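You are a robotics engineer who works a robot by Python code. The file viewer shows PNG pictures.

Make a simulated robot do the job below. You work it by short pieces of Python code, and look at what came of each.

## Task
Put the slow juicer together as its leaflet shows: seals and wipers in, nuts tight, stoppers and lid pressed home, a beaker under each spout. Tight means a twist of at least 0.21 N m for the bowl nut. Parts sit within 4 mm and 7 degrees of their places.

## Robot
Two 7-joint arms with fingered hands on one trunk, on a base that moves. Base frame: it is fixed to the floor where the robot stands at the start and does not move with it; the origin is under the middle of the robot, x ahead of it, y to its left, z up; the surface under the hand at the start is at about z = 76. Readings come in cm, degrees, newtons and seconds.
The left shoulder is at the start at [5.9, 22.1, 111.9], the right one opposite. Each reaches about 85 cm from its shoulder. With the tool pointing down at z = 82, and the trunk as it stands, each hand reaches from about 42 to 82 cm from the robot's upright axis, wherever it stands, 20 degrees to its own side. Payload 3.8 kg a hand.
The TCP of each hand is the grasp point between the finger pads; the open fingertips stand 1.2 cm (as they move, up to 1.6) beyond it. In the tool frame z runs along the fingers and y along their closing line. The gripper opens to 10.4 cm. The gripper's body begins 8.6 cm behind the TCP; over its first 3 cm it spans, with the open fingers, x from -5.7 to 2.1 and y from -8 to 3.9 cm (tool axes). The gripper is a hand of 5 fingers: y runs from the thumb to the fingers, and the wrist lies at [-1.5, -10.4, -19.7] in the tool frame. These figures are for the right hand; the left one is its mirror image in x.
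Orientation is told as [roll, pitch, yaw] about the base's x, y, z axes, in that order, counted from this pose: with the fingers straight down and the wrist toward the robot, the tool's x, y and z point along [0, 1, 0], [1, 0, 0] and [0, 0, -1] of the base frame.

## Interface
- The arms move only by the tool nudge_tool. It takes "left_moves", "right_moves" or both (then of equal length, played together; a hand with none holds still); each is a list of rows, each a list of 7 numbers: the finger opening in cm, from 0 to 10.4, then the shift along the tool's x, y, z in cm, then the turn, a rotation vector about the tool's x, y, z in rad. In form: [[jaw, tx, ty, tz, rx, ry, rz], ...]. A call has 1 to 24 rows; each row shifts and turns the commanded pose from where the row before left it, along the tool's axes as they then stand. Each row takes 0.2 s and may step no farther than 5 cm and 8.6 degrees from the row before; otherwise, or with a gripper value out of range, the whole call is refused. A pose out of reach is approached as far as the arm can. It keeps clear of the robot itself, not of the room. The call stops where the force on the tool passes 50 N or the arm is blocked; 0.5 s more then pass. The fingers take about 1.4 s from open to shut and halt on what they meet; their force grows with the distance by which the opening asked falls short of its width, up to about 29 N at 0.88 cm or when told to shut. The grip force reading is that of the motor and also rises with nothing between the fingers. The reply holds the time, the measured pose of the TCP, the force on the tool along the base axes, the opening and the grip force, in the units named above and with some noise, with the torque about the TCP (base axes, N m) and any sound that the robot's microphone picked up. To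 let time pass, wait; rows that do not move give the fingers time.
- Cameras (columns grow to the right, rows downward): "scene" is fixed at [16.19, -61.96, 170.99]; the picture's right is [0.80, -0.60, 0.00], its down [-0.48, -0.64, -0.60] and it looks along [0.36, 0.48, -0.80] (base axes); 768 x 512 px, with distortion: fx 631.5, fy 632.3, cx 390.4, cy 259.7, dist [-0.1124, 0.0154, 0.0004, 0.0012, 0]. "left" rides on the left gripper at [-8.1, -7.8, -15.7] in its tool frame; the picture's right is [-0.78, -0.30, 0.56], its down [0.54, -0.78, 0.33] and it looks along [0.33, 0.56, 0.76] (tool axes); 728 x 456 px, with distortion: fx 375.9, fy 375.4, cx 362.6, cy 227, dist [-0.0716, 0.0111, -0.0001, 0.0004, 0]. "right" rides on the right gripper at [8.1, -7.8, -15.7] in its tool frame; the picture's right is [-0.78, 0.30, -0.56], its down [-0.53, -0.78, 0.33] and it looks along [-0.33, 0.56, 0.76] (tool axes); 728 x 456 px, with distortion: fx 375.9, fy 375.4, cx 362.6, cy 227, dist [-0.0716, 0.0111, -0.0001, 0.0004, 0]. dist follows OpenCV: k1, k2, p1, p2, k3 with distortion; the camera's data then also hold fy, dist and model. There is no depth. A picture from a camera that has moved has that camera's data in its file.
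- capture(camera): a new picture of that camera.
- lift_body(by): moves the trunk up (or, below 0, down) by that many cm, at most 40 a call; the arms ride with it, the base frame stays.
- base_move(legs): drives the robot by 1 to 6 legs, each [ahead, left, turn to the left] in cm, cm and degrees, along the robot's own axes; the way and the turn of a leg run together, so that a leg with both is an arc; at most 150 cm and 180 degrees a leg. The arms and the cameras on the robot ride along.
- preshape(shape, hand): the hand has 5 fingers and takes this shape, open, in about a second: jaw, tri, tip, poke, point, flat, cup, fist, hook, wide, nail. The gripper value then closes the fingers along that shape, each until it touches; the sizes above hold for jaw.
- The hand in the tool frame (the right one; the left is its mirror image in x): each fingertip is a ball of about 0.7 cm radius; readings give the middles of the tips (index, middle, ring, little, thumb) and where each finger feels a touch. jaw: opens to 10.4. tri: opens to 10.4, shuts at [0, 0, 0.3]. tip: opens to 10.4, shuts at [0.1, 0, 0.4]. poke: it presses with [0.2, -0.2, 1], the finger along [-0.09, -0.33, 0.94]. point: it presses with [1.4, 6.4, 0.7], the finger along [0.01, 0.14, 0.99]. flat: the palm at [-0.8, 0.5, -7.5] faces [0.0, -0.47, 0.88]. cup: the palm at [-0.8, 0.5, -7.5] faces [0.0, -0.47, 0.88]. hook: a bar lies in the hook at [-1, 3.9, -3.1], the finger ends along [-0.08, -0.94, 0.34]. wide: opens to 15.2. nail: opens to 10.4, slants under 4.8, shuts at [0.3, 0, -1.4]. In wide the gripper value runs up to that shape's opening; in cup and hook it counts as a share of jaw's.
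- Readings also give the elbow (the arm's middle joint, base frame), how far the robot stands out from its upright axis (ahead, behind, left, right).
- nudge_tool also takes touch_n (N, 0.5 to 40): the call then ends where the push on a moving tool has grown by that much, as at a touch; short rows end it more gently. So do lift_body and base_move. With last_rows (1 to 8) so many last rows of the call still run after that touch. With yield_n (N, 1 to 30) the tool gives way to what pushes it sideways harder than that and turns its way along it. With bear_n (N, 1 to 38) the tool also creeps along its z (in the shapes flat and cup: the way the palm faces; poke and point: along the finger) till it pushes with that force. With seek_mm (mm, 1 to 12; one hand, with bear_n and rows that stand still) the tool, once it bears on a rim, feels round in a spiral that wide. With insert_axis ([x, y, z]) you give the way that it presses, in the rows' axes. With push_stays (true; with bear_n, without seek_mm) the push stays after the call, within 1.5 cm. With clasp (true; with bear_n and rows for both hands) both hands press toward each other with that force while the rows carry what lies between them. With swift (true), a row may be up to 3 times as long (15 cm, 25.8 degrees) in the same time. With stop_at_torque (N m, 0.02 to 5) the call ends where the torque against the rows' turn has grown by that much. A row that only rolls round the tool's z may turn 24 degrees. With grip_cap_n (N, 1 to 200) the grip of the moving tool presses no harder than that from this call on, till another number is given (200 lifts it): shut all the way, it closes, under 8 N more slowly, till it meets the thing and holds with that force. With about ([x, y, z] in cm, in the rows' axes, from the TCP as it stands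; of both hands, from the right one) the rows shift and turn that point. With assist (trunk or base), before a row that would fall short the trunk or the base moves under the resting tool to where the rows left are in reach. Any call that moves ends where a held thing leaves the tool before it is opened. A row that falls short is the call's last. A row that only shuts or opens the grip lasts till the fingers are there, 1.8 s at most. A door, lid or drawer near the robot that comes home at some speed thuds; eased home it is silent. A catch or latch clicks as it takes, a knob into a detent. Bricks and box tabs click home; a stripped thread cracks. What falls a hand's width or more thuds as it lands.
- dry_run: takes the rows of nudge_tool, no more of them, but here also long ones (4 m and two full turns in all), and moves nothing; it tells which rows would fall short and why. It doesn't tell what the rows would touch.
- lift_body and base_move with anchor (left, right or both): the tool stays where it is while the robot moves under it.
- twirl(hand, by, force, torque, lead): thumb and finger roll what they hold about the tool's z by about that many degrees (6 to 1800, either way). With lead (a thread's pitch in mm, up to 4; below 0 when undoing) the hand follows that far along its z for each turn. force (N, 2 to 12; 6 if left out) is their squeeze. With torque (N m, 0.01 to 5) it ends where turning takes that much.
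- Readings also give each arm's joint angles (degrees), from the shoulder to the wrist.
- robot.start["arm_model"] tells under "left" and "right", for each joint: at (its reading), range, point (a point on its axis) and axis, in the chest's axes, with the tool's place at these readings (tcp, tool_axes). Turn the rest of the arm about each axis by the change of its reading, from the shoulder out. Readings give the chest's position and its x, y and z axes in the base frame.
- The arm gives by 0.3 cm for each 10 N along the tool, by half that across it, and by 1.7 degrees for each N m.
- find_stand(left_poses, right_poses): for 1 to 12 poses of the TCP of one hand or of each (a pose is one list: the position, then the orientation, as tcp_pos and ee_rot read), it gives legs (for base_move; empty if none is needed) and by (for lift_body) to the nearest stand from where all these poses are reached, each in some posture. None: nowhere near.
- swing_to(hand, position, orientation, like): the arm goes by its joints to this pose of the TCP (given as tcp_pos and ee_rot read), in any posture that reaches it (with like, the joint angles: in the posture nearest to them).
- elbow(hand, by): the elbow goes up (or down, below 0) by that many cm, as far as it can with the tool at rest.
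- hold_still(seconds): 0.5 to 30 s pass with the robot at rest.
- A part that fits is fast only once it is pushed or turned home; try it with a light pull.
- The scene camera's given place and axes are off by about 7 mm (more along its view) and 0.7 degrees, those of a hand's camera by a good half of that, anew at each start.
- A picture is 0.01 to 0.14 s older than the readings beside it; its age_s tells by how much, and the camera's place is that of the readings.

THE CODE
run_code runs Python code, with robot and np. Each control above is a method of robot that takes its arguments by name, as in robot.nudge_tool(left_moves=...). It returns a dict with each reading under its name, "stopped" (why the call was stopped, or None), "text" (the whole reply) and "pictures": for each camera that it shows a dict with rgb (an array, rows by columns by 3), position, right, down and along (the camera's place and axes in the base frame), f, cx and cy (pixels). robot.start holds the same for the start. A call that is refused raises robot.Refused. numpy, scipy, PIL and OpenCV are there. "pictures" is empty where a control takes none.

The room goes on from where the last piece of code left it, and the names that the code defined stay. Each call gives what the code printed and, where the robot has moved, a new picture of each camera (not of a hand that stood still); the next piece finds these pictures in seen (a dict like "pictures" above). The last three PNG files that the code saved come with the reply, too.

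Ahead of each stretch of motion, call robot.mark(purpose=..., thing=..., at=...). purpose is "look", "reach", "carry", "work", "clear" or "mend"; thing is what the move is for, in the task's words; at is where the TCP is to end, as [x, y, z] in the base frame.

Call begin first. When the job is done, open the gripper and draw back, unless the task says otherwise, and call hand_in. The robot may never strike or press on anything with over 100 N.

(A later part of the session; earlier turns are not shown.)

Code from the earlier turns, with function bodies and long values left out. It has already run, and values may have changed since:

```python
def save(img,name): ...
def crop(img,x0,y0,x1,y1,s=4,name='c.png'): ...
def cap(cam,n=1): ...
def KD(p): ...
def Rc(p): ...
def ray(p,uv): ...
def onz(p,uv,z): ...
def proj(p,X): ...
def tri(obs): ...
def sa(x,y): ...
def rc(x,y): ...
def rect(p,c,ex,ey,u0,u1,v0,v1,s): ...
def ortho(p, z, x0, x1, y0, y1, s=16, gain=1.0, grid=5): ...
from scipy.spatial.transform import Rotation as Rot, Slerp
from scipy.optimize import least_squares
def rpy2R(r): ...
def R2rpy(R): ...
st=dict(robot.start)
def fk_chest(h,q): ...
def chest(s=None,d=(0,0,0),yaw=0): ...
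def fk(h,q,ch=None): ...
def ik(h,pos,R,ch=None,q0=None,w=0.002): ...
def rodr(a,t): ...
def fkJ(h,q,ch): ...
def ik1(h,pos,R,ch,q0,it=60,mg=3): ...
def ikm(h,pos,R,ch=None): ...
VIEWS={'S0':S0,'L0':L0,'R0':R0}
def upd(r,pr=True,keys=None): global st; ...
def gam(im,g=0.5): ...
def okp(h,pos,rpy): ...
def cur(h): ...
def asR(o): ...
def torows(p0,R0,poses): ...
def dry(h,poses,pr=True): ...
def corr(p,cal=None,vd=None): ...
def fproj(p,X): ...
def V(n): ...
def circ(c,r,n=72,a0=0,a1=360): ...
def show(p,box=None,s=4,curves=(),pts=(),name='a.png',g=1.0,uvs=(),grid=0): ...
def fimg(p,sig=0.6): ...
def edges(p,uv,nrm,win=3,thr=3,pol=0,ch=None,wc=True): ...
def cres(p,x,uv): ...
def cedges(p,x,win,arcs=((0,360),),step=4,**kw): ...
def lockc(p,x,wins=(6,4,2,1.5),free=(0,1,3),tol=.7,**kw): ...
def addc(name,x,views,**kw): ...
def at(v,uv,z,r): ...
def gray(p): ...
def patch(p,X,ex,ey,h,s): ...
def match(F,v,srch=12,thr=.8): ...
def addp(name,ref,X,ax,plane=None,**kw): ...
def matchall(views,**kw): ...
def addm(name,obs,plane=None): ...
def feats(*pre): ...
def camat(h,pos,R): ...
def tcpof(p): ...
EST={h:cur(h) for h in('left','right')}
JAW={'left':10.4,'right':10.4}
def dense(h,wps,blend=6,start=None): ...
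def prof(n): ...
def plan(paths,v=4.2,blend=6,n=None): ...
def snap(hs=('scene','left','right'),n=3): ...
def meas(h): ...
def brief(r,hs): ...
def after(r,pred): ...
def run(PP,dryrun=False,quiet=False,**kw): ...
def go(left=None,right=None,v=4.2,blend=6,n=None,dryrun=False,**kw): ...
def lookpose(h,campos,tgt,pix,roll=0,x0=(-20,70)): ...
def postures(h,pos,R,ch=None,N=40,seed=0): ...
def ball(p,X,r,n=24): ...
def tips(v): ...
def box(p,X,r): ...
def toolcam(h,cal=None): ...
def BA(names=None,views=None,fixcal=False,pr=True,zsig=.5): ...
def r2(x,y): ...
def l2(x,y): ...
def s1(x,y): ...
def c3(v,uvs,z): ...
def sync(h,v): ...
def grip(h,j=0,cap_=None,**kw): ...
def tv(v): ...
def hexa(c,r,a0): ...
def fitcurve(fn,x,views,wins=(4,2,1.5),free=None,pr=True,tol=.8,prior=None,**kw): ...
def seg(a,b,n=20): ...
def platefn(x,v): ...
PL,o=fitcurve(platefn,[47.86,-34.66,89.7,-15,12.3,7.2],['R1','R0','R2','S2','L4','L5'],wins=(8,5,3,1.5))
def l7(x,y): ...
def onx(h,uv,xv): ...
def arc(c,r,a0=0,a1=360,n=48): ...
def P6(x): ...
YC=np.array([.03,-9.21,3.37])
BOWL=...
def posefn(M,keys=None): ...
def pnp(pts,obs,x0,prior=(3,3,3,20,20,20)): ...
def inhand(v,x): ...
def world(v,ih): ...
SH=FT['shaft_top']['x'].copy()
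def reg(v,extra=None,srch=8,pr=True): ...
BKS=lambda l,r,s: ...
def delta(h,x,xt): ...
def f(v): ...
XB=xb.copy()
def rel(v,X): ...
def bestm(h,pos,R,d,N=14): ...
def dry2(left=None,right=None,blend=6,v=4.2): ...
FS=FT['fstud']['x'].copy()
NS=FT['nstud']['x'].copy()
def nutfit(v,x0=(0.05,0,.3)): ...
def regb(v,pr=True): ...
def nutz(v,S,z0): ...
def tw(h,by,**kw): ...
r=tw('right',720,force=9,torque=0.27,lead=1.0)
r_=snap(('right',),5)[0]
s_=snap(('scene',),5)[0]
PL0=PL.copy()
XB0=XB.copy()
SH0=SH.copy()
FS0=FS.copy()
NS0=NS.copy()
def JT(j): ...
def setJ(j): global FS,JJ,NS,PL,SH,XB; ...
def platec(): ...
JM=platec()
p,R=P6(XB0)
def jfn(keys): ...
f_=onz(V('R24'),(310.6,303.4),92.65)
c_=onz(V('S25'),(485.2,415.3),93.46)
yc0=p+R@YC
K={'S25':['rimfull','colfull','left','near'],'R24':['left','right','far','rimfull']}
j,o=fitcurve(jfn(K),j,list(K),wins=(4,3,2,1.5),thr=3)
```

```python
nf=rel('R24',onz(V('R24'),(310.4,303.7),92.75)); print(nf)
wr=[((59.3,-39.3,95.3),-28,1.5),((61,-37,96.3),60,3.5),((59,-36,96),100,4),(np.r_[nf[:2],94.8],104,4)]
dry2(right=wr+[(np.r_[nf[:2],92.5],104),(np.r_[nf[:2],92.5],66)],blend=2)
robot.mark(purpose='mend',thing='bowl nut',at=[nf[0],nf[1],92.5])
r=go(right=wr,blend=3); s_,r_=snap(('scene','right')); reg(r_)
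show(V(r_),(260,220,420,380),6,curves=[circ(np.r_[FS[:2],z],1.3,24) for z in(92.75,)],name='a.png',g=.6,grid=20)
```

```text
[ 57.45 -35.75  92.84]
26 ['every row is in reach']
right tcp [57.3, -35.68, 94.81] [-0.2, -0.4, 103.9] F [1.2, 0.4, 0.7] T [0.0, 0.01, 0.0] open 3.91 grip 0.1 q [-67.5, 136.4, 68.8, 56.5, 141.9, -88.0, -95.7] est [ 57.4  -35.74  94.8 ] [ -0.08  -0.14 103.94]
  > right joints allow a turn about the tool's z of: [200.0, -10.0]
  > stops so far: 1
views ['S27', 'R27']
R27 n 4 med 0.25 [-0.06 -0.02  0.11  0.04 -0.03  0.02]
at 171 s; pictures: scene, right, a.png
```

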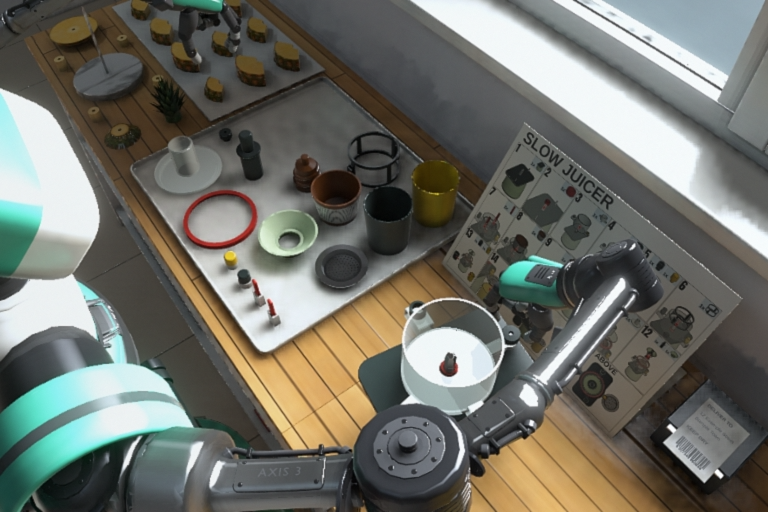

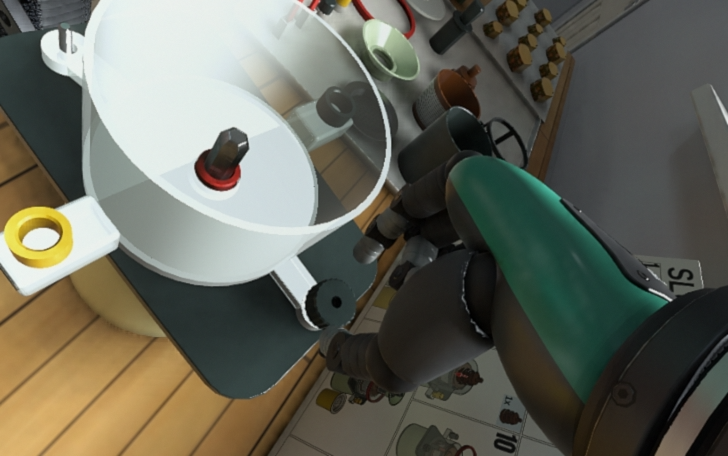

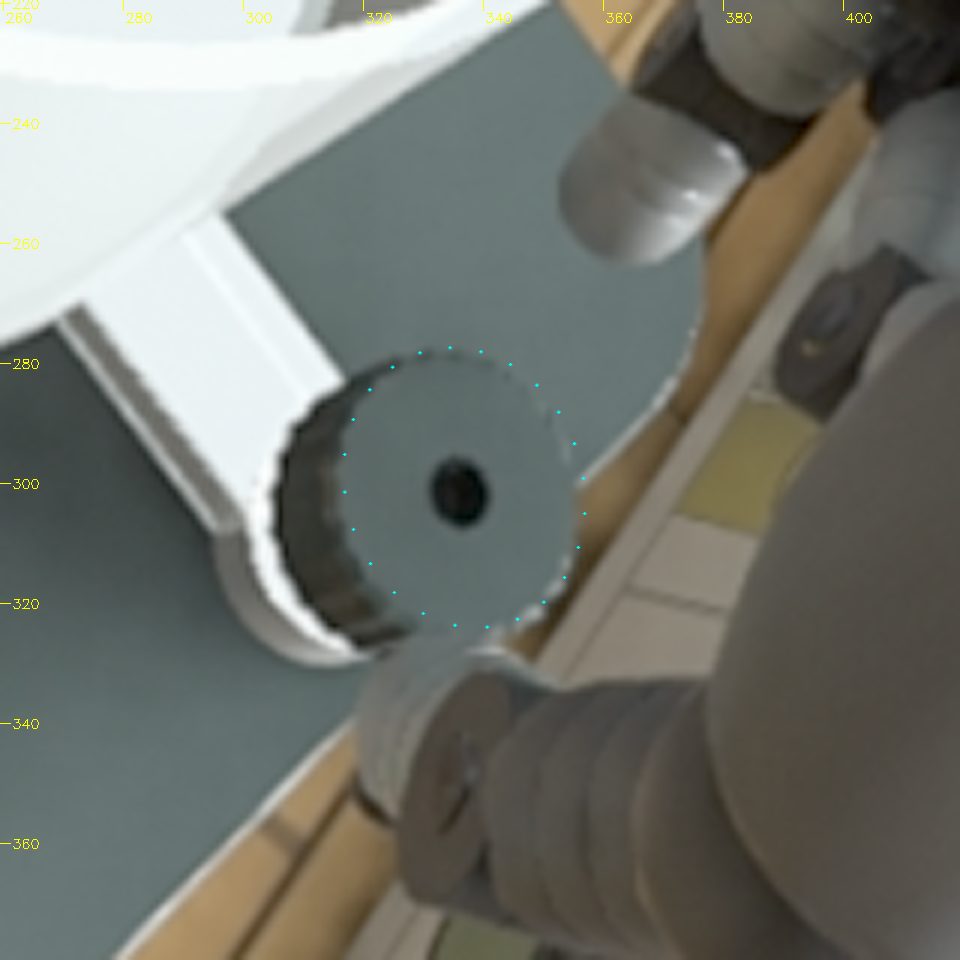

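```python
X_,e=tri([(V('R24'),(310.4,303.7)),(V('R27'),(336.0,301.4))]); print(X_,e)
nf=rel('R27',onz(V('R27'),(336.0,301.4),92.72)); print(nf)
r=go(right=[(np.r_[nf[:2],92.45],104,3.6)],n=4,quiet=True)
r=grip('right',0,200)
def wturn(h,deg,step=2.0,tq=.25,**kw):
    n=int(round(abs(deg)/step)); y0=R2rpy(EST[h][1])[2]; T0=st[h+'_ft_torque']
    r=robot.nudge_tool(**{h+'_moves':[[0,0,0,0,0,0,float(np.radians(deg/n))]]*n},stop_at_torque=tq,**kw); after(r,{h:(None,None)}); brief(r,[h]); print('turned',round(y0-R2rpy(EST[h][1])[2],1),'T0',T0,r[h+'_fingertips']); return r
a0=snap(('right',))[0]
robot.mark(purpose='work',thing='bowl nut',at=EST['right'][0].tolist())
r=wturn('right',38); a1=snap(('right',))[0]
save(np.hstack([show(V(v),(290,240,420,350),6,name=None,g=.6) for v in(a0,a1)]),'a.png')
```

```text
[ 57.44 -35.79  92.66] [array([-0.1,  0.5]), array([0.3, 0.3])]
[ 57.55 -35.89  92.79]
right tcp [57.56, -35.89, 92.58] [0.2, -0.1, 103.9] F [-1.9, 0.9, -0.3] T [0.01, 0.0, 0.0] open 2.13 grip 28.8 q [-67.6, 138.0, 63.8, 55.0, 145.0, -85.9, -98.6] est [ 57.57 -35.91  92.52] [  0.13  -0.07 103.86]
  > left_mean force: [0.11, 0.47, 0.19]
  > right_mean force: [-0.5, 0.88, 0.09]
  > right_touch: [[0.01, 1.6, 0.36], -, -, -, [0.04, -1.22, 0.2]]
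  > right joints allow a turn about the tool's z of: [200.0, -10.0]
  > stops so far: 1
[[0.04, 1.78, 0.41], [-0.83, -0.33, -5.19], [-2.51, -0.73, -6.04], [-3.64, -0.83, -6.6], [0.01, -1.69, 0.2]]
views ['R28']
right tcp [57.44, -35.86, 92.55] [0.2, 0.0, 85.5] F [-0.6, -0.5, -0.4] T [0.02, 0.02, 0.29] open 2.02 grip 29.2 q [-63.2, 129.9, 61.3, 68.1, 143.2, -71.1, -81.0] est [ 57.44 -35.92  92.48] [ 0.2   0.01 85.36]
  > right_touch: [[0.0, 1.35, 0.45], -, -, -, [0.1, -1.36, 0.21]]
  > right joints allow a turn about the tool's z of: [180.0, -30.0]
  > stops so far: 1
  > stopped in row 11 (right hand): the torque grew by the amount asked; the commanded pose is now the measured one
turned 18.5 T0 [0.01, 0.0, 0.0] [[0.04, 1.78, 0.41], [-0.83, -0.36, -5.78], [-2.46, -0.39, -6.49], [-3.67, -0.49, -6.92], [-0.02, -1.79, 0.15]]
views ['R29']
at 178 s; pictures: scene, right, a.png
```

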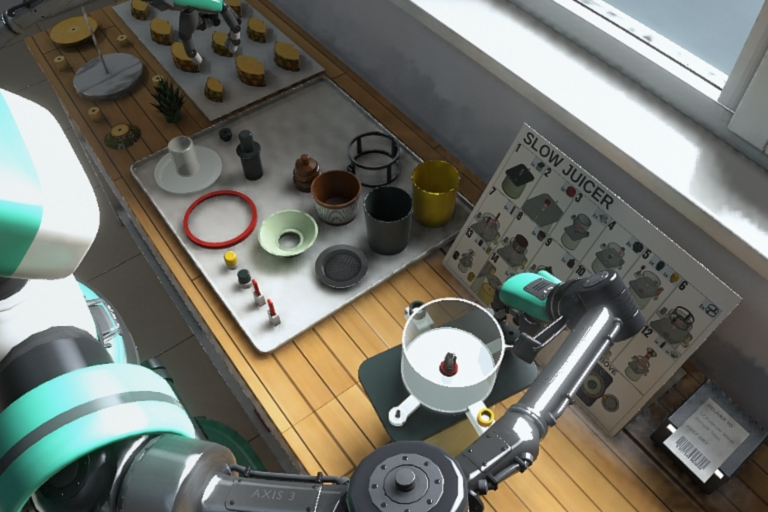

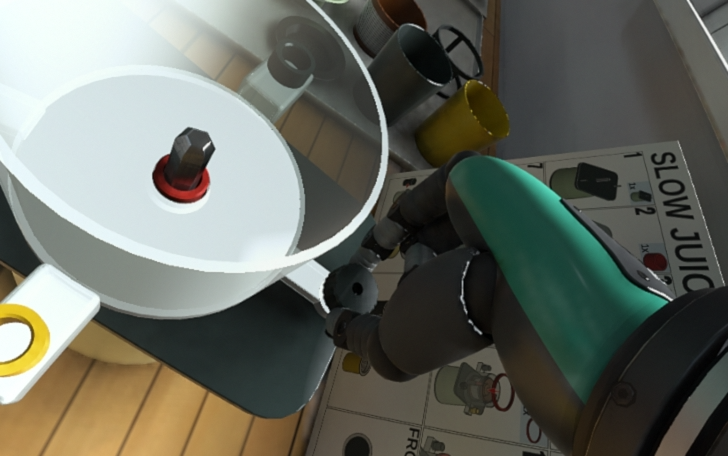

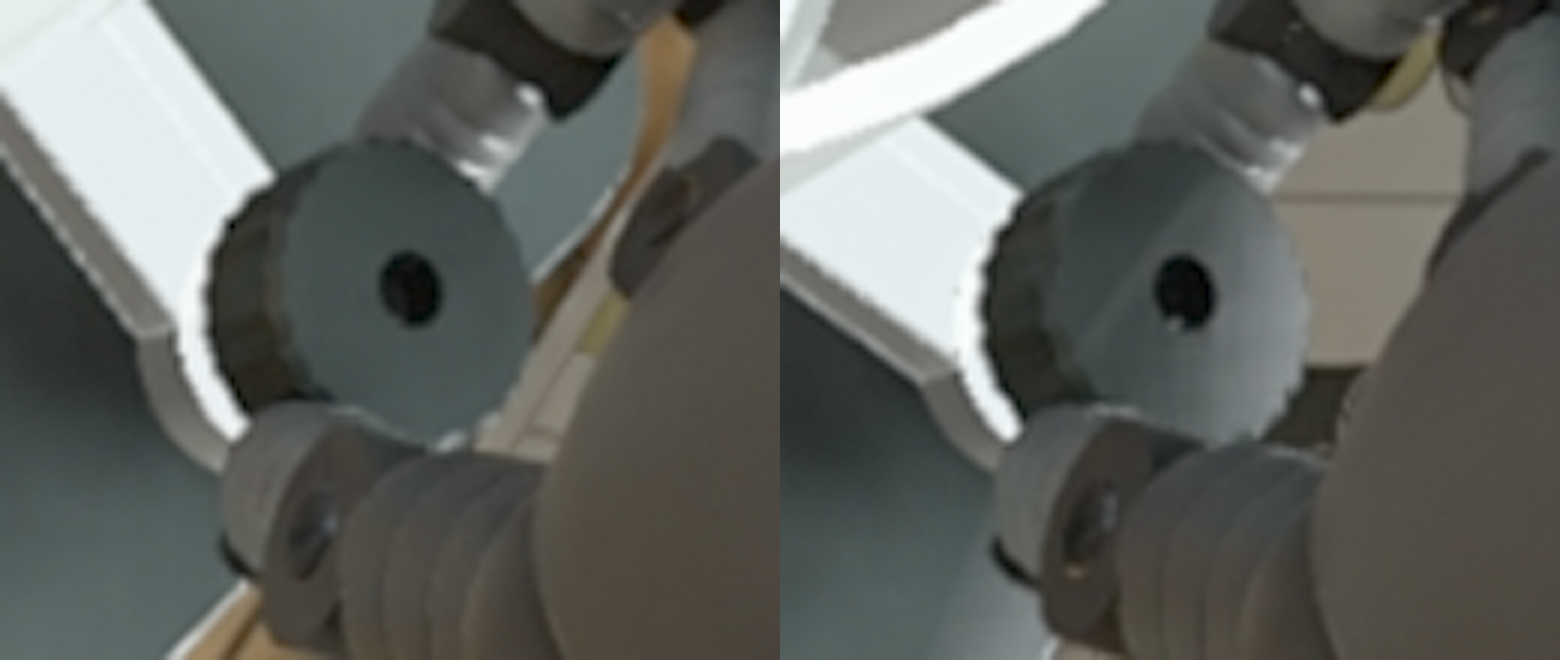

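```python
p0,R0_=EST['right']
robot.mark(purpose='clear',thing='bowl nut',at=[56,-30,106])
grip('right',4.0)
r=go(right=[(p0+[.8,0,8],84),((56,-29,105),60,4.6)],blend=4)
s_,r_=snap(('scene','right'))
def drive(dy,dx=0):
    r=robot.base_move(legs=[[dx,dy,0]]); upd(r,False)
    for h in('left','right'): EST[h]=meas(h)
    brief(r,['left','right']); print(r['robot x, y, heading'],r['chest position']); return r
robot.mark(purpose='reach',thing='second bowl nut',at=[50.7,42.1,78.2])
r=drive(30)
```

```text
right tcp [57.44, -35.85, 92.6] [0.2, 0.0, 84.9] F [0.9, 0.2, 0.1] T [-0.02, 0.01, -0.02] open 4.14 grip 0.1 q [-63.1, 129.8, 61.2, 68.4, 143.2, -70.8, -80.5] est [ 57.47 -35.91  92.49] [ 0.19  0.01 85.18]
  > left_mean force: [-0.11, 0.14, -0.05]
  > right_mean force: [-0.18, 0.0, -0.34]
  > right joints allow a turn about the tool's z of: [180.0, -30.0]
  > stops so far: 1
[[0.06, 2.75, 0.38], [-0.9, -0.48, -4.77], [-2.5, -0.67, -5.82], [-3.59, -0.84, -6.36], [-0.02, -2.87, 0.25]]
right tcp [55.95, -28.97, 104.9] [-0.1, -0.1, 59.9] F [0.1, -0.3, -0.9] T [-0.02, 0.0, 0.01] open 4.56 grip 0.1 q [-40.9, 127.3, 56.3, 89.0, 133.5, -58.7, -36.4] est [ 55.99 -29.02 104.95] [-0.04 -0.01 59.92]
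  > right joints allow a turn about the tool's z of: [130.0, -60.0]
  > stops so far: 1
views ['S30', 'R30']
left tcp [48.75, 61.48, 105.96] [0.0, -0.2, -0.5] F [0.0, 0.6, 0.6] T [0.01, 0.0, -0.02] open 4.9 grip 0.1 q [97.4, 88.8, -65.1, 111.8, 84.0, -76.8, 23.0] est [ 48.73  61.49 105.91] [ 0.06 -0.23 -0.51]
right tcp [55.91, 1.46, 104.88] [-0.1, 0.0, 59.8] F [0.1, -0.6, -0.5] T [0.0, 0.01, -0.01] open 4.56 grip 0.1 q [-41.0, 127.3, 56.4, 88.9, 133.5, -58.7, -36.5] est [ 55.97   1.4  104.92] [-0.1   0.   59.76]
  > stops so far: 1
[0.29, 21.7, -0.2] [1.8, 21.77, 113.03]
at 184 s; pictures: scene, right, left
```

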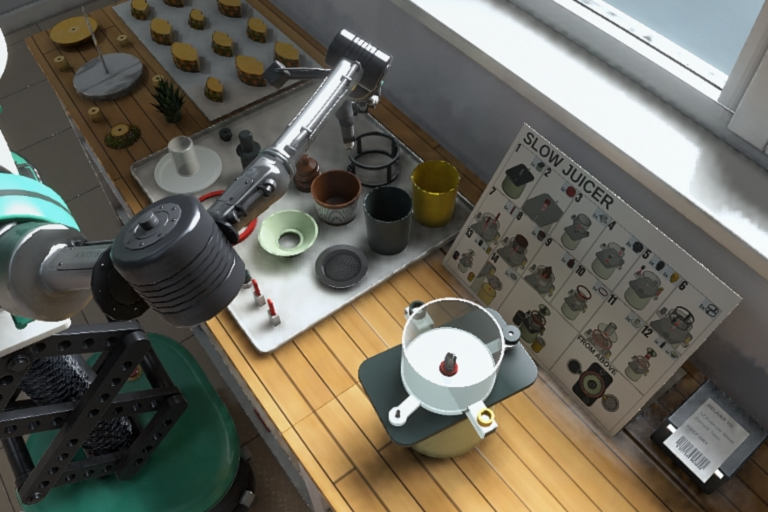

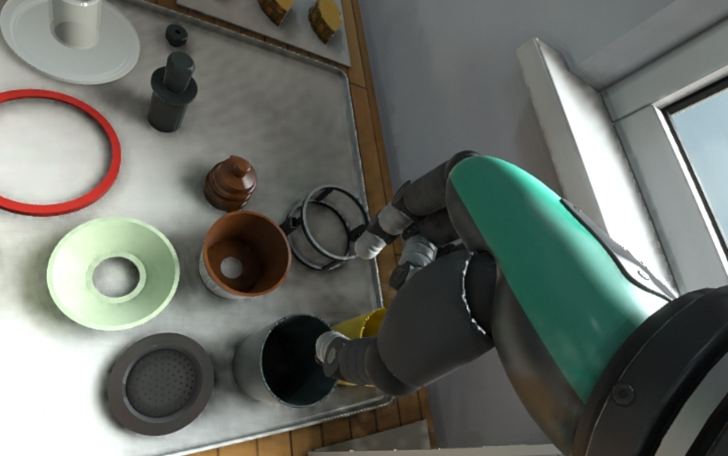

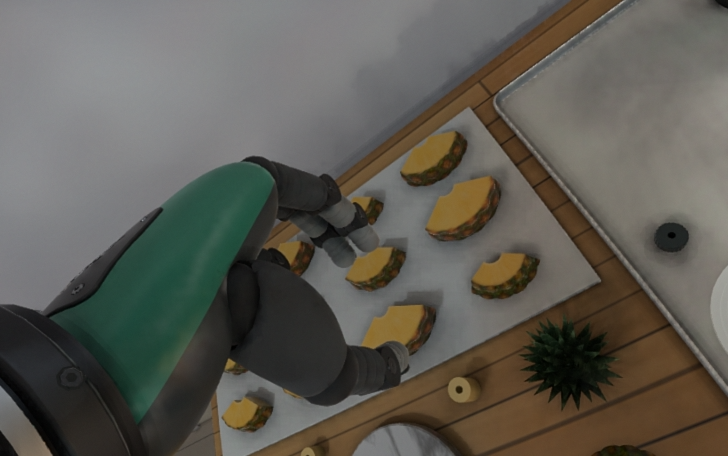

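```python
s_,l_,r_=snap(n=5)
K={s_:['rimfull','colfull','left','near','earo']}
j,o=fitcurve(jfn(K),JJ,list(K),wins=(3,2,1.5),thr=3); setJ(j)
show(V(s_),(350,280,560,470),6,curves=jfn(K)(j,s_),pts=[NS,SH],name='a.png',g=.8)
print(tri([(V(l_),(672.5,235.2)),(V(r_),(177.5,32)),(V('S2'),(224.7,131.3)),(V('L0'),(323,448.7))]))
for yw in(35,50):
    dry2(right=[((54,25,100),yw),((50.7,42.1,95),yw),((50.7,42.1,78.2),yw)])
for m,q,e in postures('right',[50.7,42.1,78.2],45,N=40)[:6]: print(round(m),q,e)
```

```text
views ['S31', 'L31', 'R31']
   S31 75 126 0.37
[-0.3   0.67  4.93]
J [-0.3   0.67  4.93] shaft [ 47.57 -33.96  94.51] far [ 57.38 -35.75  92.24] near [ 37.64 -35.27  92.23] yaw -9.83708230076791
(array([50.69, 42.17, 78.41]), [array([-0.4, -0.6]), array([-0.1, -0.5]), array([0.1, 0.3]), array([0. , 0.4])])
16 ['right hand would fall short: row 7, 8, 9, 10, 11, 12, 14, 15 (row 7: joint 1, 2 at its end (1 is at the shoulder); short by 4.3 cm and 2.0 degrees; another posture of the arm reaches the last pose; with assist the robot looks for a place from which the rows are in reach)']
16 ['right hand would fall short: row 7, 8, 9, 10, 11, 12, 14, 15 (row 7: joint 1, 2 at its end (1 is at the shoulder); short by 3.8 cm and 1.0 degrees; another posture of the arm reaches the last pose; with assist the robot looks for a place from which the rows are in reach)']
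22 [ 77.39  -1.07 -87.87  72.57  47.01 -54.19  36.46] [ 32.69   3.07 101.48]
22 [  75.23   -1.19  -85.21   72.57 -134.92   55.57 -145.18] [ 32.31   3.13 100.6 ]
20 [  92.9    -3.1  -107.13   72.61   60.61  -42.83   47.53] [ 34.38   3.98 108.14]
20 [  93.28   -3.25 -107.64   72.56 -119.     42.5  -132.25] [ 34.39   4.04 108.31]
18 [ 61.06  -4.66 -67.48  72.57  31.57 -63.72  22.95] [28.97  4.67 95.28]
18 [  64.3    -3.45  -71.59   72.56 -145.18   62.01 -154.14] [29.86  4.13 96.41]
at 184 s; pictures: scene, a.png
```

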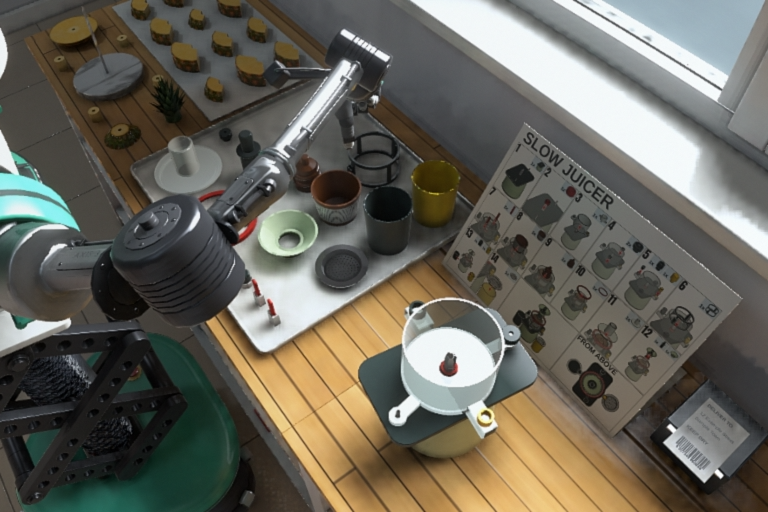

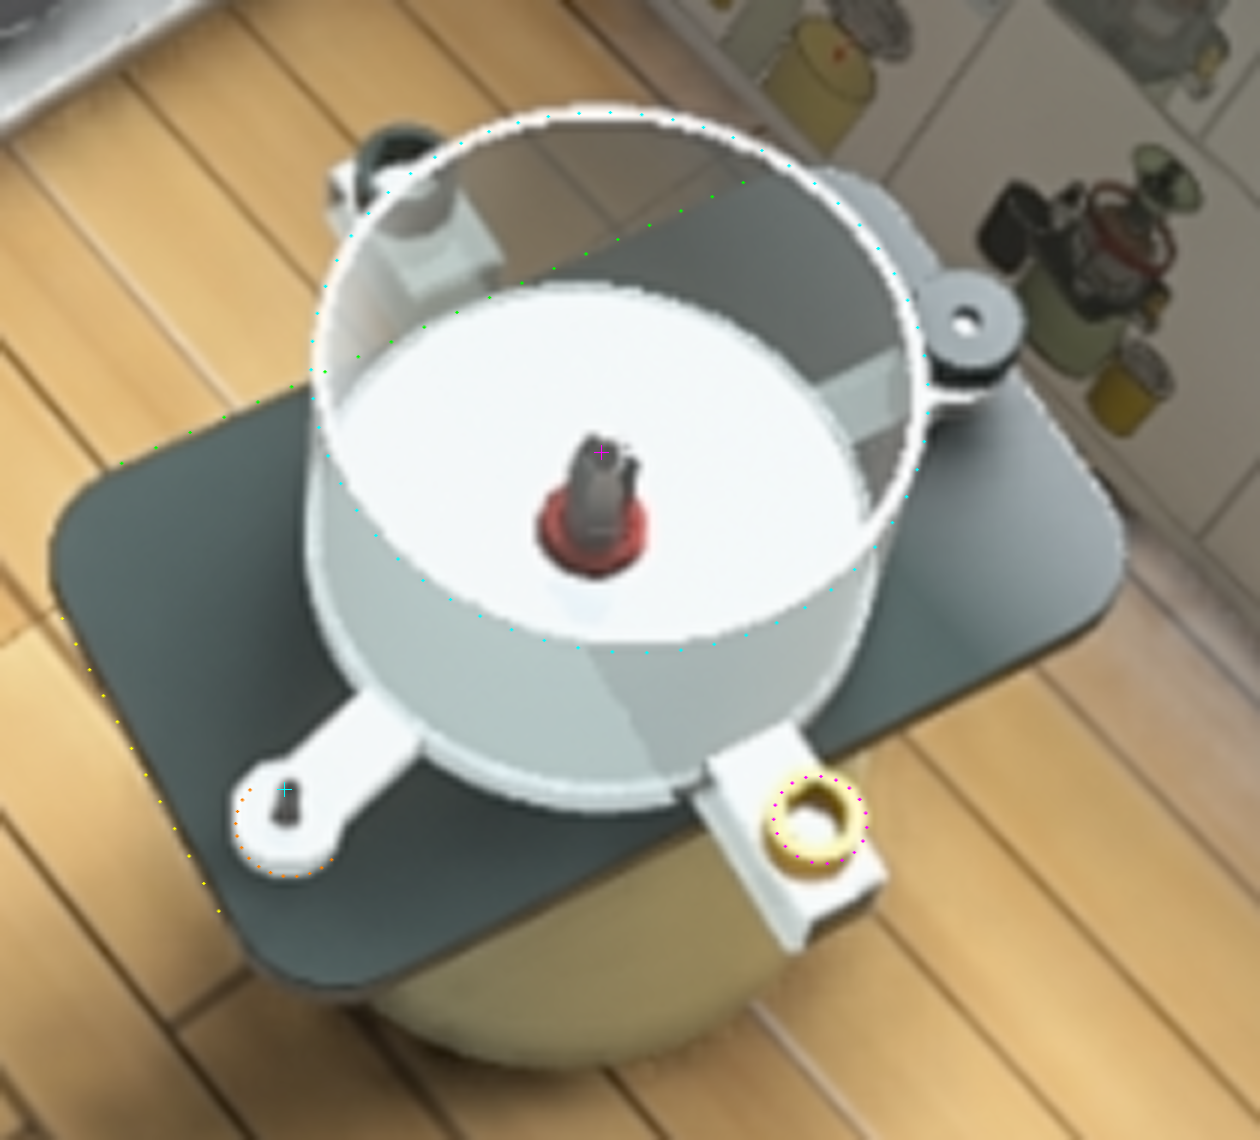

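```python
N1=np.array([50.69,42.17,78.48])
def swing(h,pos,o,like=None):
    R=asR(o); r=robot.swing_to(hand=h,position=[float(x) for x in pos],orientation=[float(x) for x in R2rpy(R)],**({'like':[float(x) for x in like]} if like is not None else {})); after(r,{h:(np.array(pos,float),R)}); brief(r,[h]); return r
q,n=ik1('right',np.array([50.7,42.2,97.]),asR(40),chest(),[85,-1,-88,72,50,-60,40]); print(q,n)
q0=np.array(st['right_joint angles'])
for t in np.linspace(0,1,7): print(fk('right',q0+(q-q0)*t)[0],fk('right',q0+(q-q0)*t)[2][3])
r=swing('right',[50.7,42.2,97],40,q)
dry2(right=[((50.7,42.2,78.2),40)])
```

```text
[ 95.35  -1.39 -78.06  79.09  59.85 -72.16  40.75] 0.0008484980441964014
[ 55.82   1.23 105.03] [ 21.84 -22.11 123.64]
[ 53.52 -20.22 104.34] [ 12.24 -28.   119.74]
[ 49.92 -26.74  94.76] [  8.27 -29.48 109.93]
[ 52.95 -16.08  85.36] [ 12.52 -26.13 100.18]
[57.76  5.23 85.15] [ 22.34 -18.54  96.52]
[56.61 27.06 91.63] [ 31.59  -8.14 101.07]
[50.7 42.2 97. ] [ 34.76   3.18 110.85]
right tcp [50.76, 42.11, 96.94] [0.0, -0.1, 39.8] F [0.0, 0.5, 0.3] T [0.02, 0.0, 0.02] open 4.55 grip 0.0 q [93.3, -1.7, -76.0, 79.4, 57.5, -73.7, 40.2] est [50.74 42.17 96.97] [ 0.01 -0.05 39.9 ]
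  > stops so far: 1
7 ['every row is in reach']
at 189 s; pictures: scene, right
```

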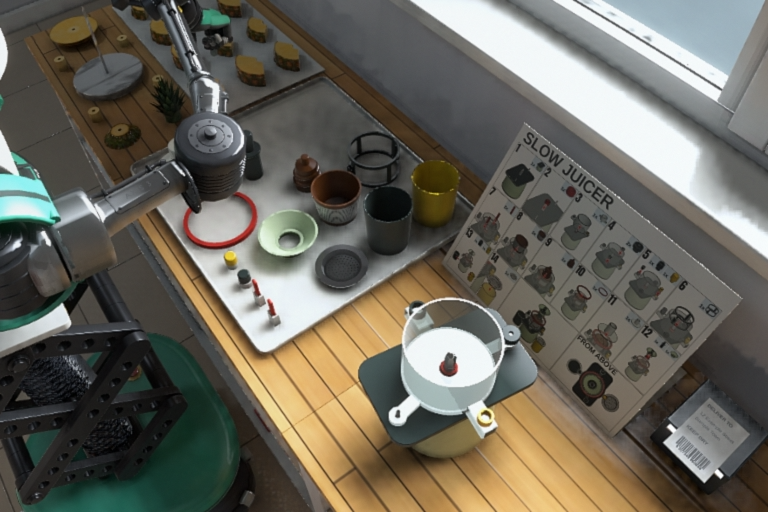

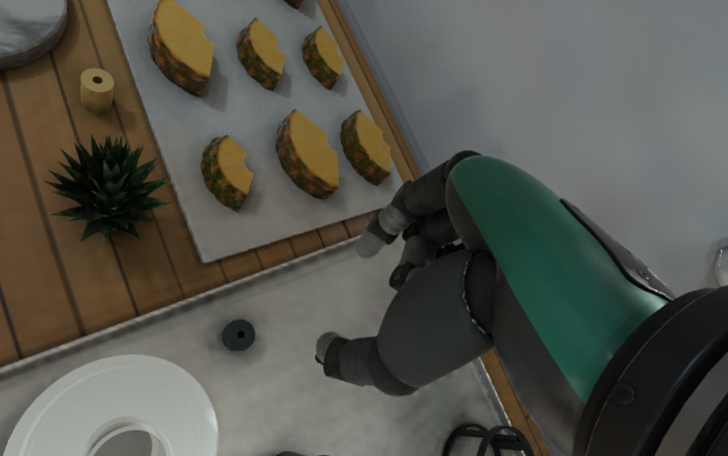

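```python
r_=snap(('right',))[0]
x,uv,q=lockc(V(r_),list(onz(V(r_),(241,334.5),78.48))+[.3],wins=(3,2),step=15,pol=1,free=(0,1)); print(x,q)
n1=rel(r_,x[:3]); print(n1,N1)
n1=(n1*2+N1)/3
tg=np.r_[n1[:2],78.2]
r=go(right=[(tg+[0,0,3],40,4.2),(tg,40,4.0)],v=3.6)
r_=snap(('right',))[0]
x,uv,q=lockc(V(r_),[n1[0],n1[1],78.48,.3],wins=(4,3,2),step=15,pol=1,free=(0,1)); p,R=tcpof(VIEWS[r_]); print(R.T@(x[:3]-p),q)
```

```text
views ['R32']
[50.66 42.08 78.48  0.3 ] (24, 24, 0.05)
[50.55 42.13 78.51] [50.69 42.17 78.48]
right tcp [50.53, 42.35, 78.35] [0.0, -0.1, 39.9] F [0.0, 0.1, -0.3] T [-0.02, 0.01, -0.02] open 4.04 grip 0.0 q [77.6, -2.0, -88.7, 73.2, 43.5, -56.8, 44.1] est [50.6  42.21 78.23] [ 0.   -0.03 39.94]
  > right joints allow a turn about the tool's z of: [60.0, -70.0]
  > stops so far: 1
views ['R33']
[-0.22 -0.06 -0.24] (24, 24, 0.08)
at 191 s; pictures: scene, right
```

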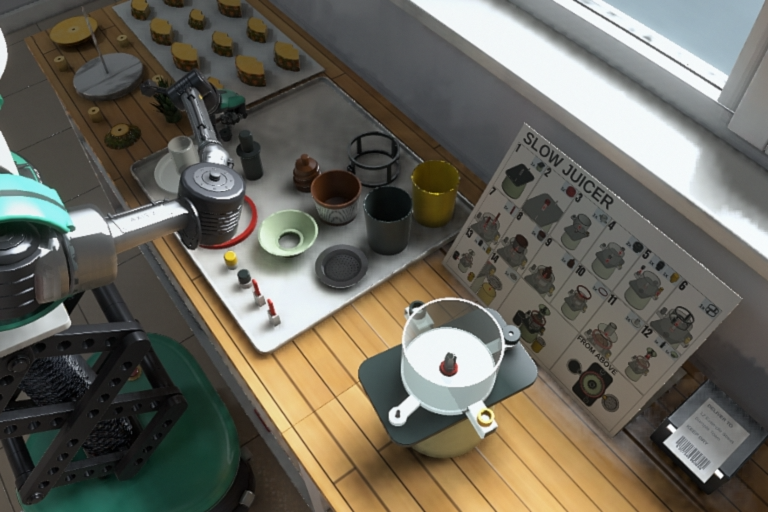

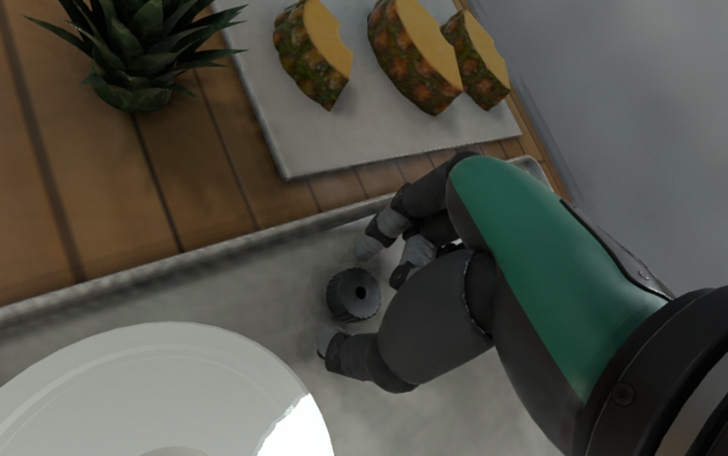

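```python
p0,R0_=EST['right']
r=go(right=[(p0+R0_@[-.24,-.06,0],R0_,3.4)],n=2,quiet=True)
r=grip('right',0,10); r_=snap(('right',))[0]; (xn,o),fn=nutfit(r_)
YS=-80; h_=np.r_[NS[:2],94.7]; p0=EST['right'][0]
wr=[(p0+[0,0,15],40),((50,15,99),0),((42,-15,102),-50),(h_+[-.5,1,7],YS),(h_,YS)]
dry2(right=wr,blend=7)
q=np.array(st['right_joint angles'])
for p,R,j in plan({'right':wr},blend=7)['right'][::2]:
    q,n=ik1('right',p,R,chest(),q); print(p,round(R2rpy(R)[2]),q,round(n,2),fkJ('right',q,chest())[2][3])
```

```text
right tcp [50.68, 41.89, 78.25] [0.1, -0.1, 39.9] F [0.3, 1.1, -0.2] T [-0.01, 0.01, 0.01] open 2.41 grip 9.8 q [77.5, -1.4, -88.6, 73.7, 43.5, -56.7, 44.0] est [50.7  41.93 78.22] [ 0.05 -0.05 39.89]
  > left_mean force: [0.02, -0.18, -0.06]
  > right_mean force: [-0.06, 0.14, -0.18]
  > right_touch: [[0.01, 1.31, 0.4], -, -, -, [-0.02, -1.54, 0.31]]
  > right joints allow a turn about the tool's z of: [60.0, -70.0]
  > stops so far: 1
[[0.0, 1.66, 0.39], [-0.86, -0.31, -5.18], [-2.59, -0.67, -5.96], [-3.58, -0.84, -6.65], [0.04, -1.95, 0.28]]
views ['R34']
   t 45 54 0.3
[ 0.06  0.14  0.3  -3.25 -3.93  0.  ]
26 ['every row is in reach']
[50.7  41.93 80.1 ] 40 [ 79.12  -1.05 -87.44  75.28  44.86 -58.69  43.74] 0.0 [ 33.13   2.95 102.24]
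[50.7  41.85 87.92] 40 [ 85.57  -0.22 -82.34  79.83  50.66 -66.3   42.6 ] 0.01 [ 34.19   2.5  105.62]
[50.61 38.46 93.45] 35 [ 89.76   5.02 -78.37  87.8   52.99 -74.26  47.19] 0.01 [ 34.79  -0.22 107.89]
[50.42 30.88 95.59] 24 [ 90.63  16.54 -76.2  100.93  52.2  -82.51  57.46] 0.01 [ 34.32  -6.11 108.52]
[50.2  22.8  97.33] 12 [ 90.95  28.12 -73.44 111.24  52.85 -89.84  65.53] 0.01 [ 32.65 -11.8  109.07]
[49.55 14.75 98.84] -1 [ 90.96  39.53 -70.22 119.19  54.6  -96.14  72.05] 0.01 [ 29.9  -16.97 109.66]
[47.81  6.77 99.82] -14 [  90.33   51.5   -66.88  126.42   56.92 -101.64   78.58] 0.01 [ 25.95 -21.68 110.19]
[ 45.69  -1.18 100.62] -27 [  89.41   64.14  -63.47  131.38   59.83 -105.13   83.53] 0.02 [ 20.82 -25.63 110.94]
[ 43.57  -9.13 101.41] -40 [  88.59   76.84  -60.72  133.04   62.57 -106.33   86.26] 0.02 [ 14.97 -28.34 111.99]
[ 41.48 -17.1  101.87] -53 [  87.64   88.53  -59.65  131.34   63.9  -105.43   87.21] 0.02 [  9.24 -29.6  113.09]
[ 39.45 -25.11 101.84] -66 [  86.48   97.65  -60.44  126.32   63.45 -103.3    87.25] 0.02 [  4.72 -29.75 114.04]
[ 37.52 -32.86 101.41] -78 [  85.18  102.85  -62.17  118.24   61.76 -101.2    87.26] 0.02 [  2.22 -29.51 114.63]
[ 37.54 -35.07  96.06] -80 [ 81.4  104.51 -68.72 116.53  58.65 -92.65  91.47] 0.01 [  1.62 -29.42 114.78]
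at 193 s; pictures: scene, right
```

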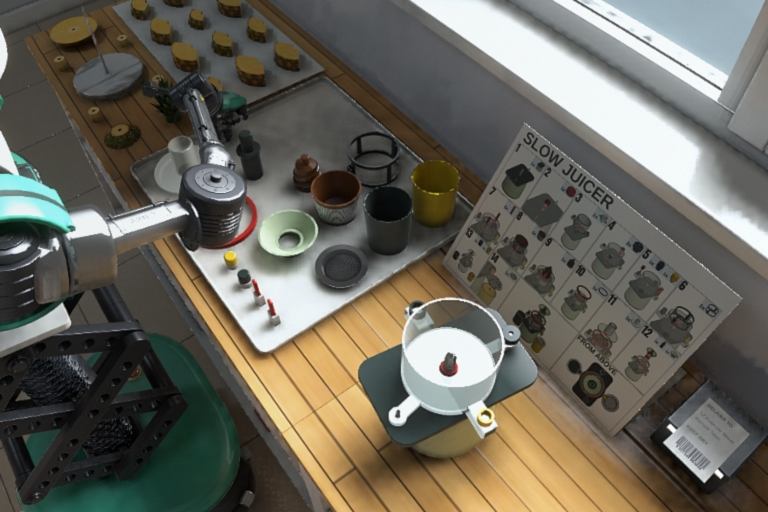

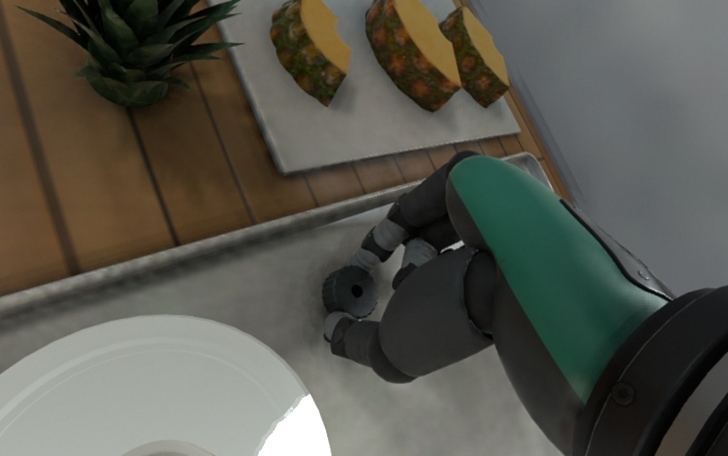

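```python
h_=np.r_[NS[:2],95.2]
wr=[(p0+[0,0,15],40),((50,15,99),0),((42,-15,102),-50),(h_+[-.8,1,6.5],YS),(h_,YS)]
robot.mark(purpose='carry',thing='second bowl nut',at=[NS[0],NS[1],92.8])
r=go(right=wr,blend=7,v=4.65); s_,r_=snap(('scene','right')); reg(r_); regb(r_)
(xn,o),fn=nutfit(r_); p,R=tcpof(VIEWS[r_]); nt=p+R@(xn[:3]*[1,-1,-1]); print('tcp',p,'nut top',nt,'stud',NS)
show(V(r_),(280,250,400,350),9,curves=[circ(NS,.3,12),circ(np.r_[NS[:2],90.7],.3,12)],name='a.png',g=.7,grid=10)
show(V(s_),(375,375,425,435),16,curves=[circ(nt,1.3,24),circ(NS,.3,8)],name='b.png',g=.7)
```

```text
right tcp [37.89, -35.0, 95.41] [-0.2, 0.1, -79.7] F [0.3, -0.3, -0.6] T [0.0, -0.03, 0.03] open 2.39 grip 10.4 q [82.7, 103.7, -71.1, 115.9, 57.7, -91.9, 91.6] est [ 37.71 -35.2   95.24] [ -0.07   0.02 -79.93]
  > right_touch: [[-0.01, 1.29, 0.38], -, -, -, [0.01, -1.47, 0.39]]
  > right joints allow a turn about the tool's z of: [30.0, -180.0]
  > stops so far: 1
views ['S35', 'R35']
R35 n 1 med 0.03 [ 0.03 -0.02  0.04  0.02  0.03  0.  ]
R35 1 62 42 [ 0.17 -0.09  0.1  -0.09  0.   -0.02]
   t 42 54 0.36
[ 0.07  0.11  0.3  -4.21 -3.36  0.  ]
tcp [ 37.72 -35.31  95.28] nut top [ 37.77 -35.19  95.58] stud [ 37.64 -35.27  92.23]
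at 199 s; pictures: scene, right, a.png, b.png
```

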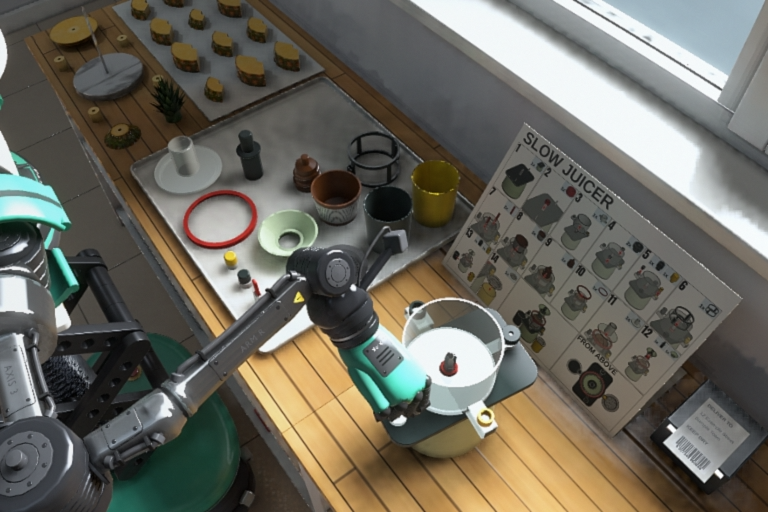

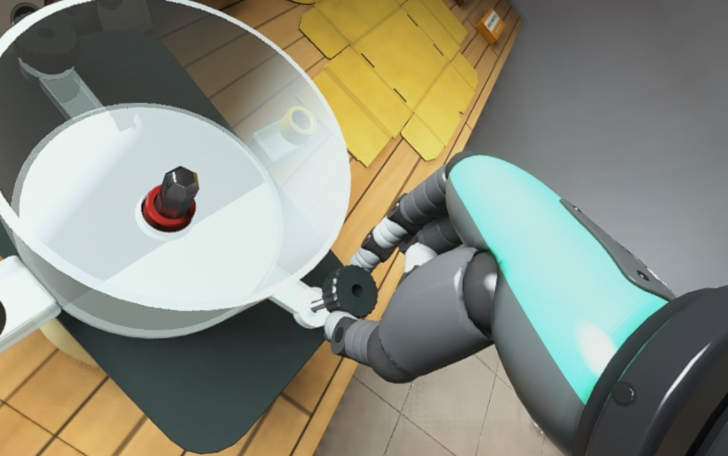

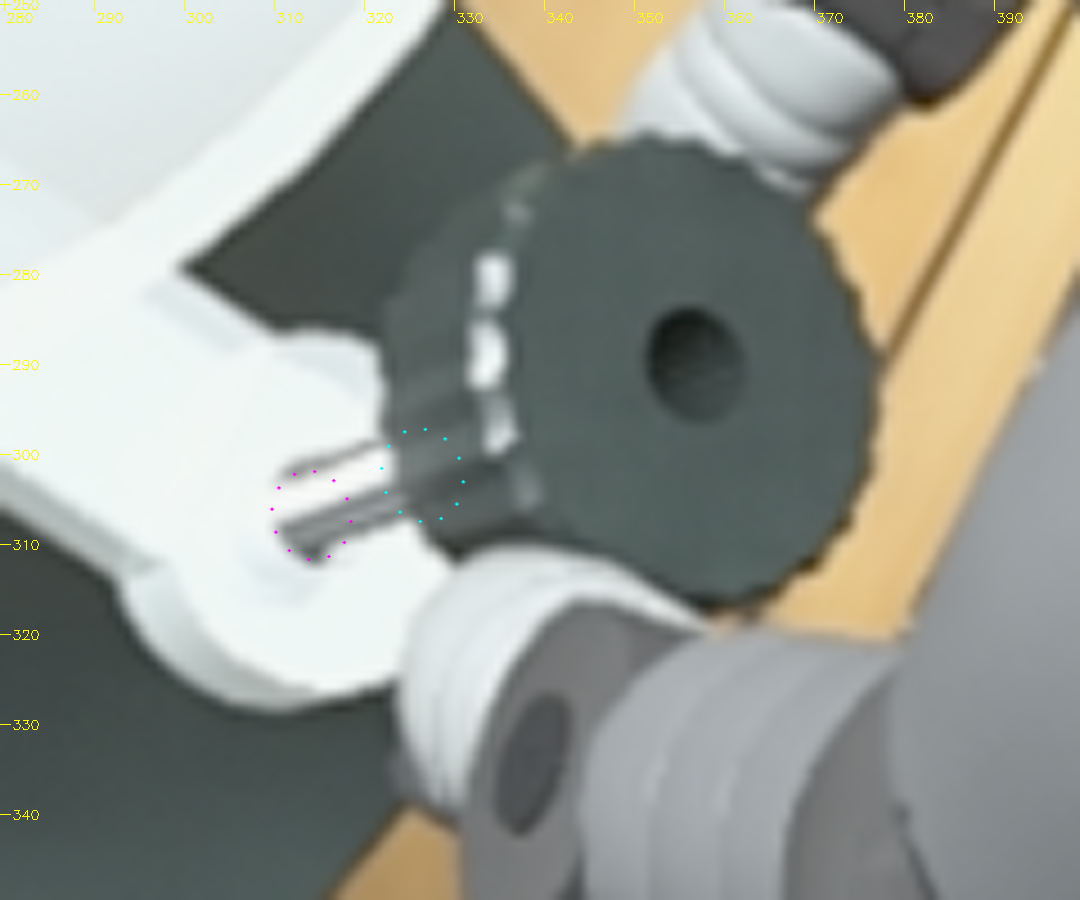

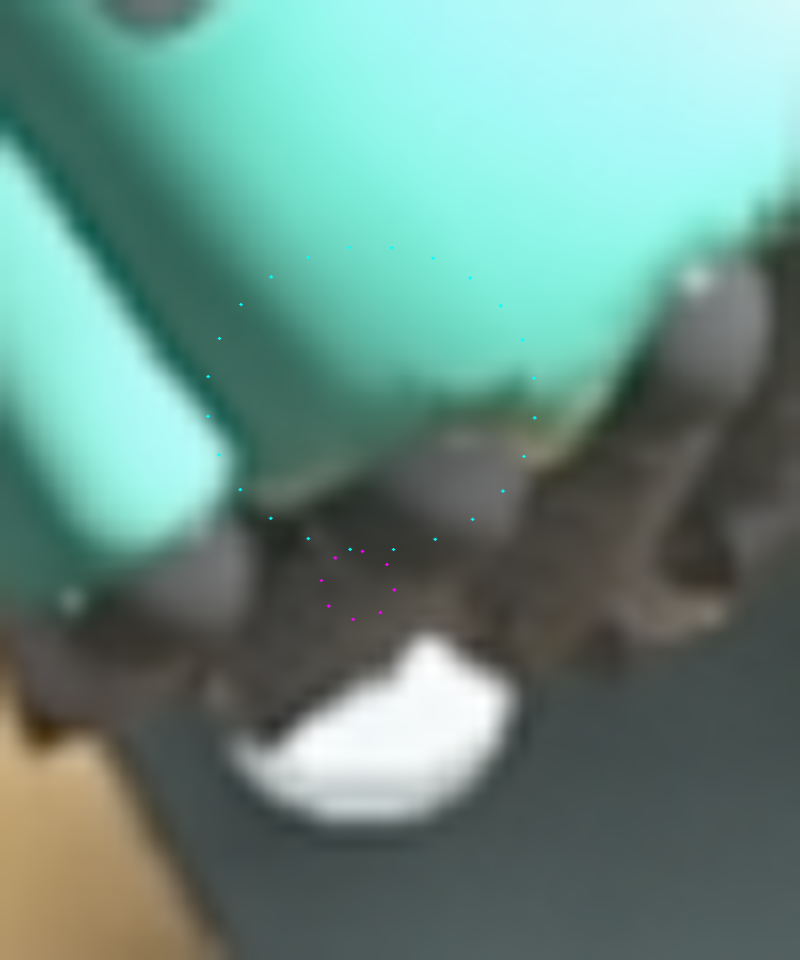

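```python
p0,R0_=EST['right']; d=np.r_[NS[:2]-nt[:2],0]
r=go(right=[(p0+d+[0,0,-.8],R0_),(p0+d+[0,0,-2.9],R0_)],n=10,blend=.2,touch_n=3)
r_=snap(('right',))[0]; regb(r_); (xn,o),fn=nutfit(r_); p,R=tcpof(VIEWS[r_]); nt=p+R@(xn[:3]*[1,-1,-1]); print('tcp',p,'nut top',nt,'stud',NS)
```

```text
right tcp [37.76, -35.23, 92.77] [-0.2, 0.0, -79.8] F [-0.5, -1.9, 2.3] T [0.01, -0.01, 0.03] open 2.39 grip 10.2 q [80.5, 104.1, -73.5, 116.1, 56.2, -88.3, 94.0] est [ 37.81 -35.32  92.76] [ -0.15  -0.02 -79.83]
  > right_touch: [[-0.01, 1.41, 0.37], -, -, -, [-0.02, -1.37, 0.21]]
  > right joints allow a turn about the tool's z of: [40.0, -190.0]
  > stops so far: 1
  > stopped in row 10 (right hand): the force on the tool changed by as much as was asked; the commanded pose now lies on the row's line, as far along as the tool got
views ['R36']
R36 1 48 14 [ 0.28  0.03  0.05 -0.35 -0.1   0.15]
   t 39 54 0.35
[-0.01  0.03  0.3  -1.1   0.17  0.  ]
tcp [ 37.59 -35.42  92.81] nut top [ 37.57 -35.39  93.11] stud [ 37.64 -35.27  92.23]
at 201 s; pictures: scene, right
```

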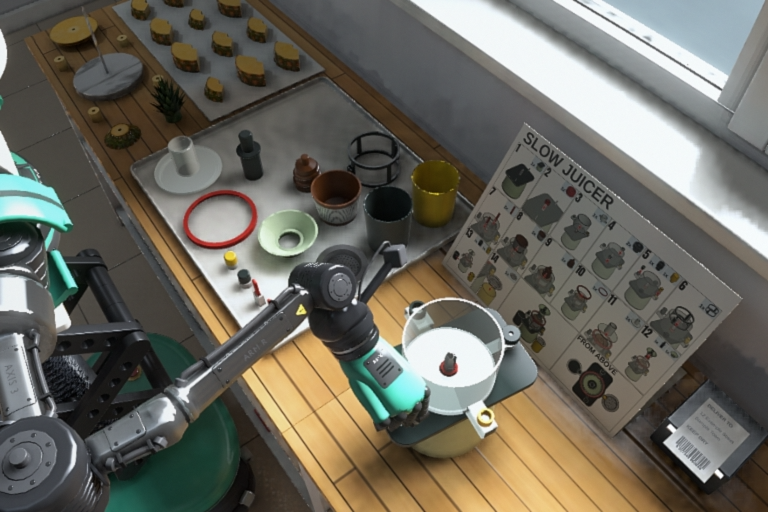

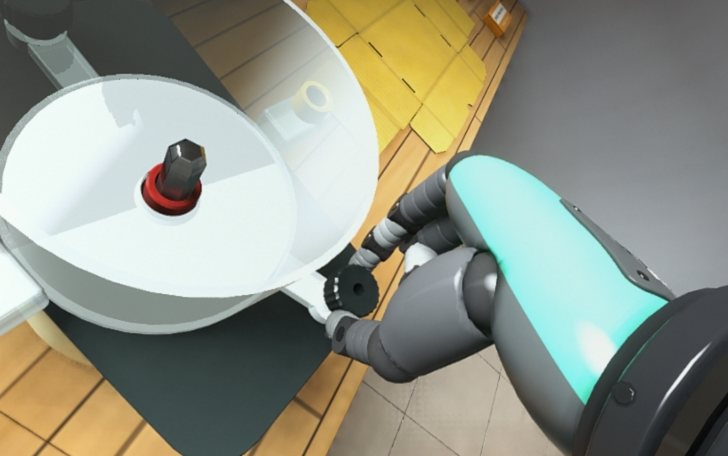

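```python
robot.mark(purpose='work',thing='second bowl nut',at=EST['right'][0].tolist())
r=tw('right',1200,force=12,lead=1.0)
s_,r_=snap(('scene','right')); regb(r_); nutz(r_,NS,92.7)
```

```text
right tcp [36.51, -35.46, 92.28] [0.4, -0.1, -100.2] F [-1.0, 4.1, 0.5] T [-0.01, -0.01, 0.05] open 3.17 grip 0.0 q [58.0, 101.6, -53.6, 112.5, 61.2, -97.3, 113.2] est [ 36.53 -35.59  92.22] [   0.46   -0.09 -100.19]
  > left_mean force: [-0.15, 0.25, 0.2]
  > right_mean force: [-1.09, 0.66, 0.47]
  > right_touch: [-, -, -, -, [0.19, -2.24, 0.26]]
  > stops so far: 1
  > fingers rolled: 1200.0
  > strokes: 29
t 271.9 [[0.0, 2.3, 0.42], [-0.82, -0.3, -4.65], [-2.51, -0.7, -5.44], [-3.61, -0.79, -6.18], [-0.2, -2.55, 0.3]]
views ['S37', 'R37']
R37 0 12 15 [ 0.13  0.09  0.61 -0.03  0.01 -0.01]
R37 hole px [333.44 291.91] z on the stud axis 92.31 miss px 0.94 (7, 11, 0.32)
at 272 s; pictures: scene, right
```

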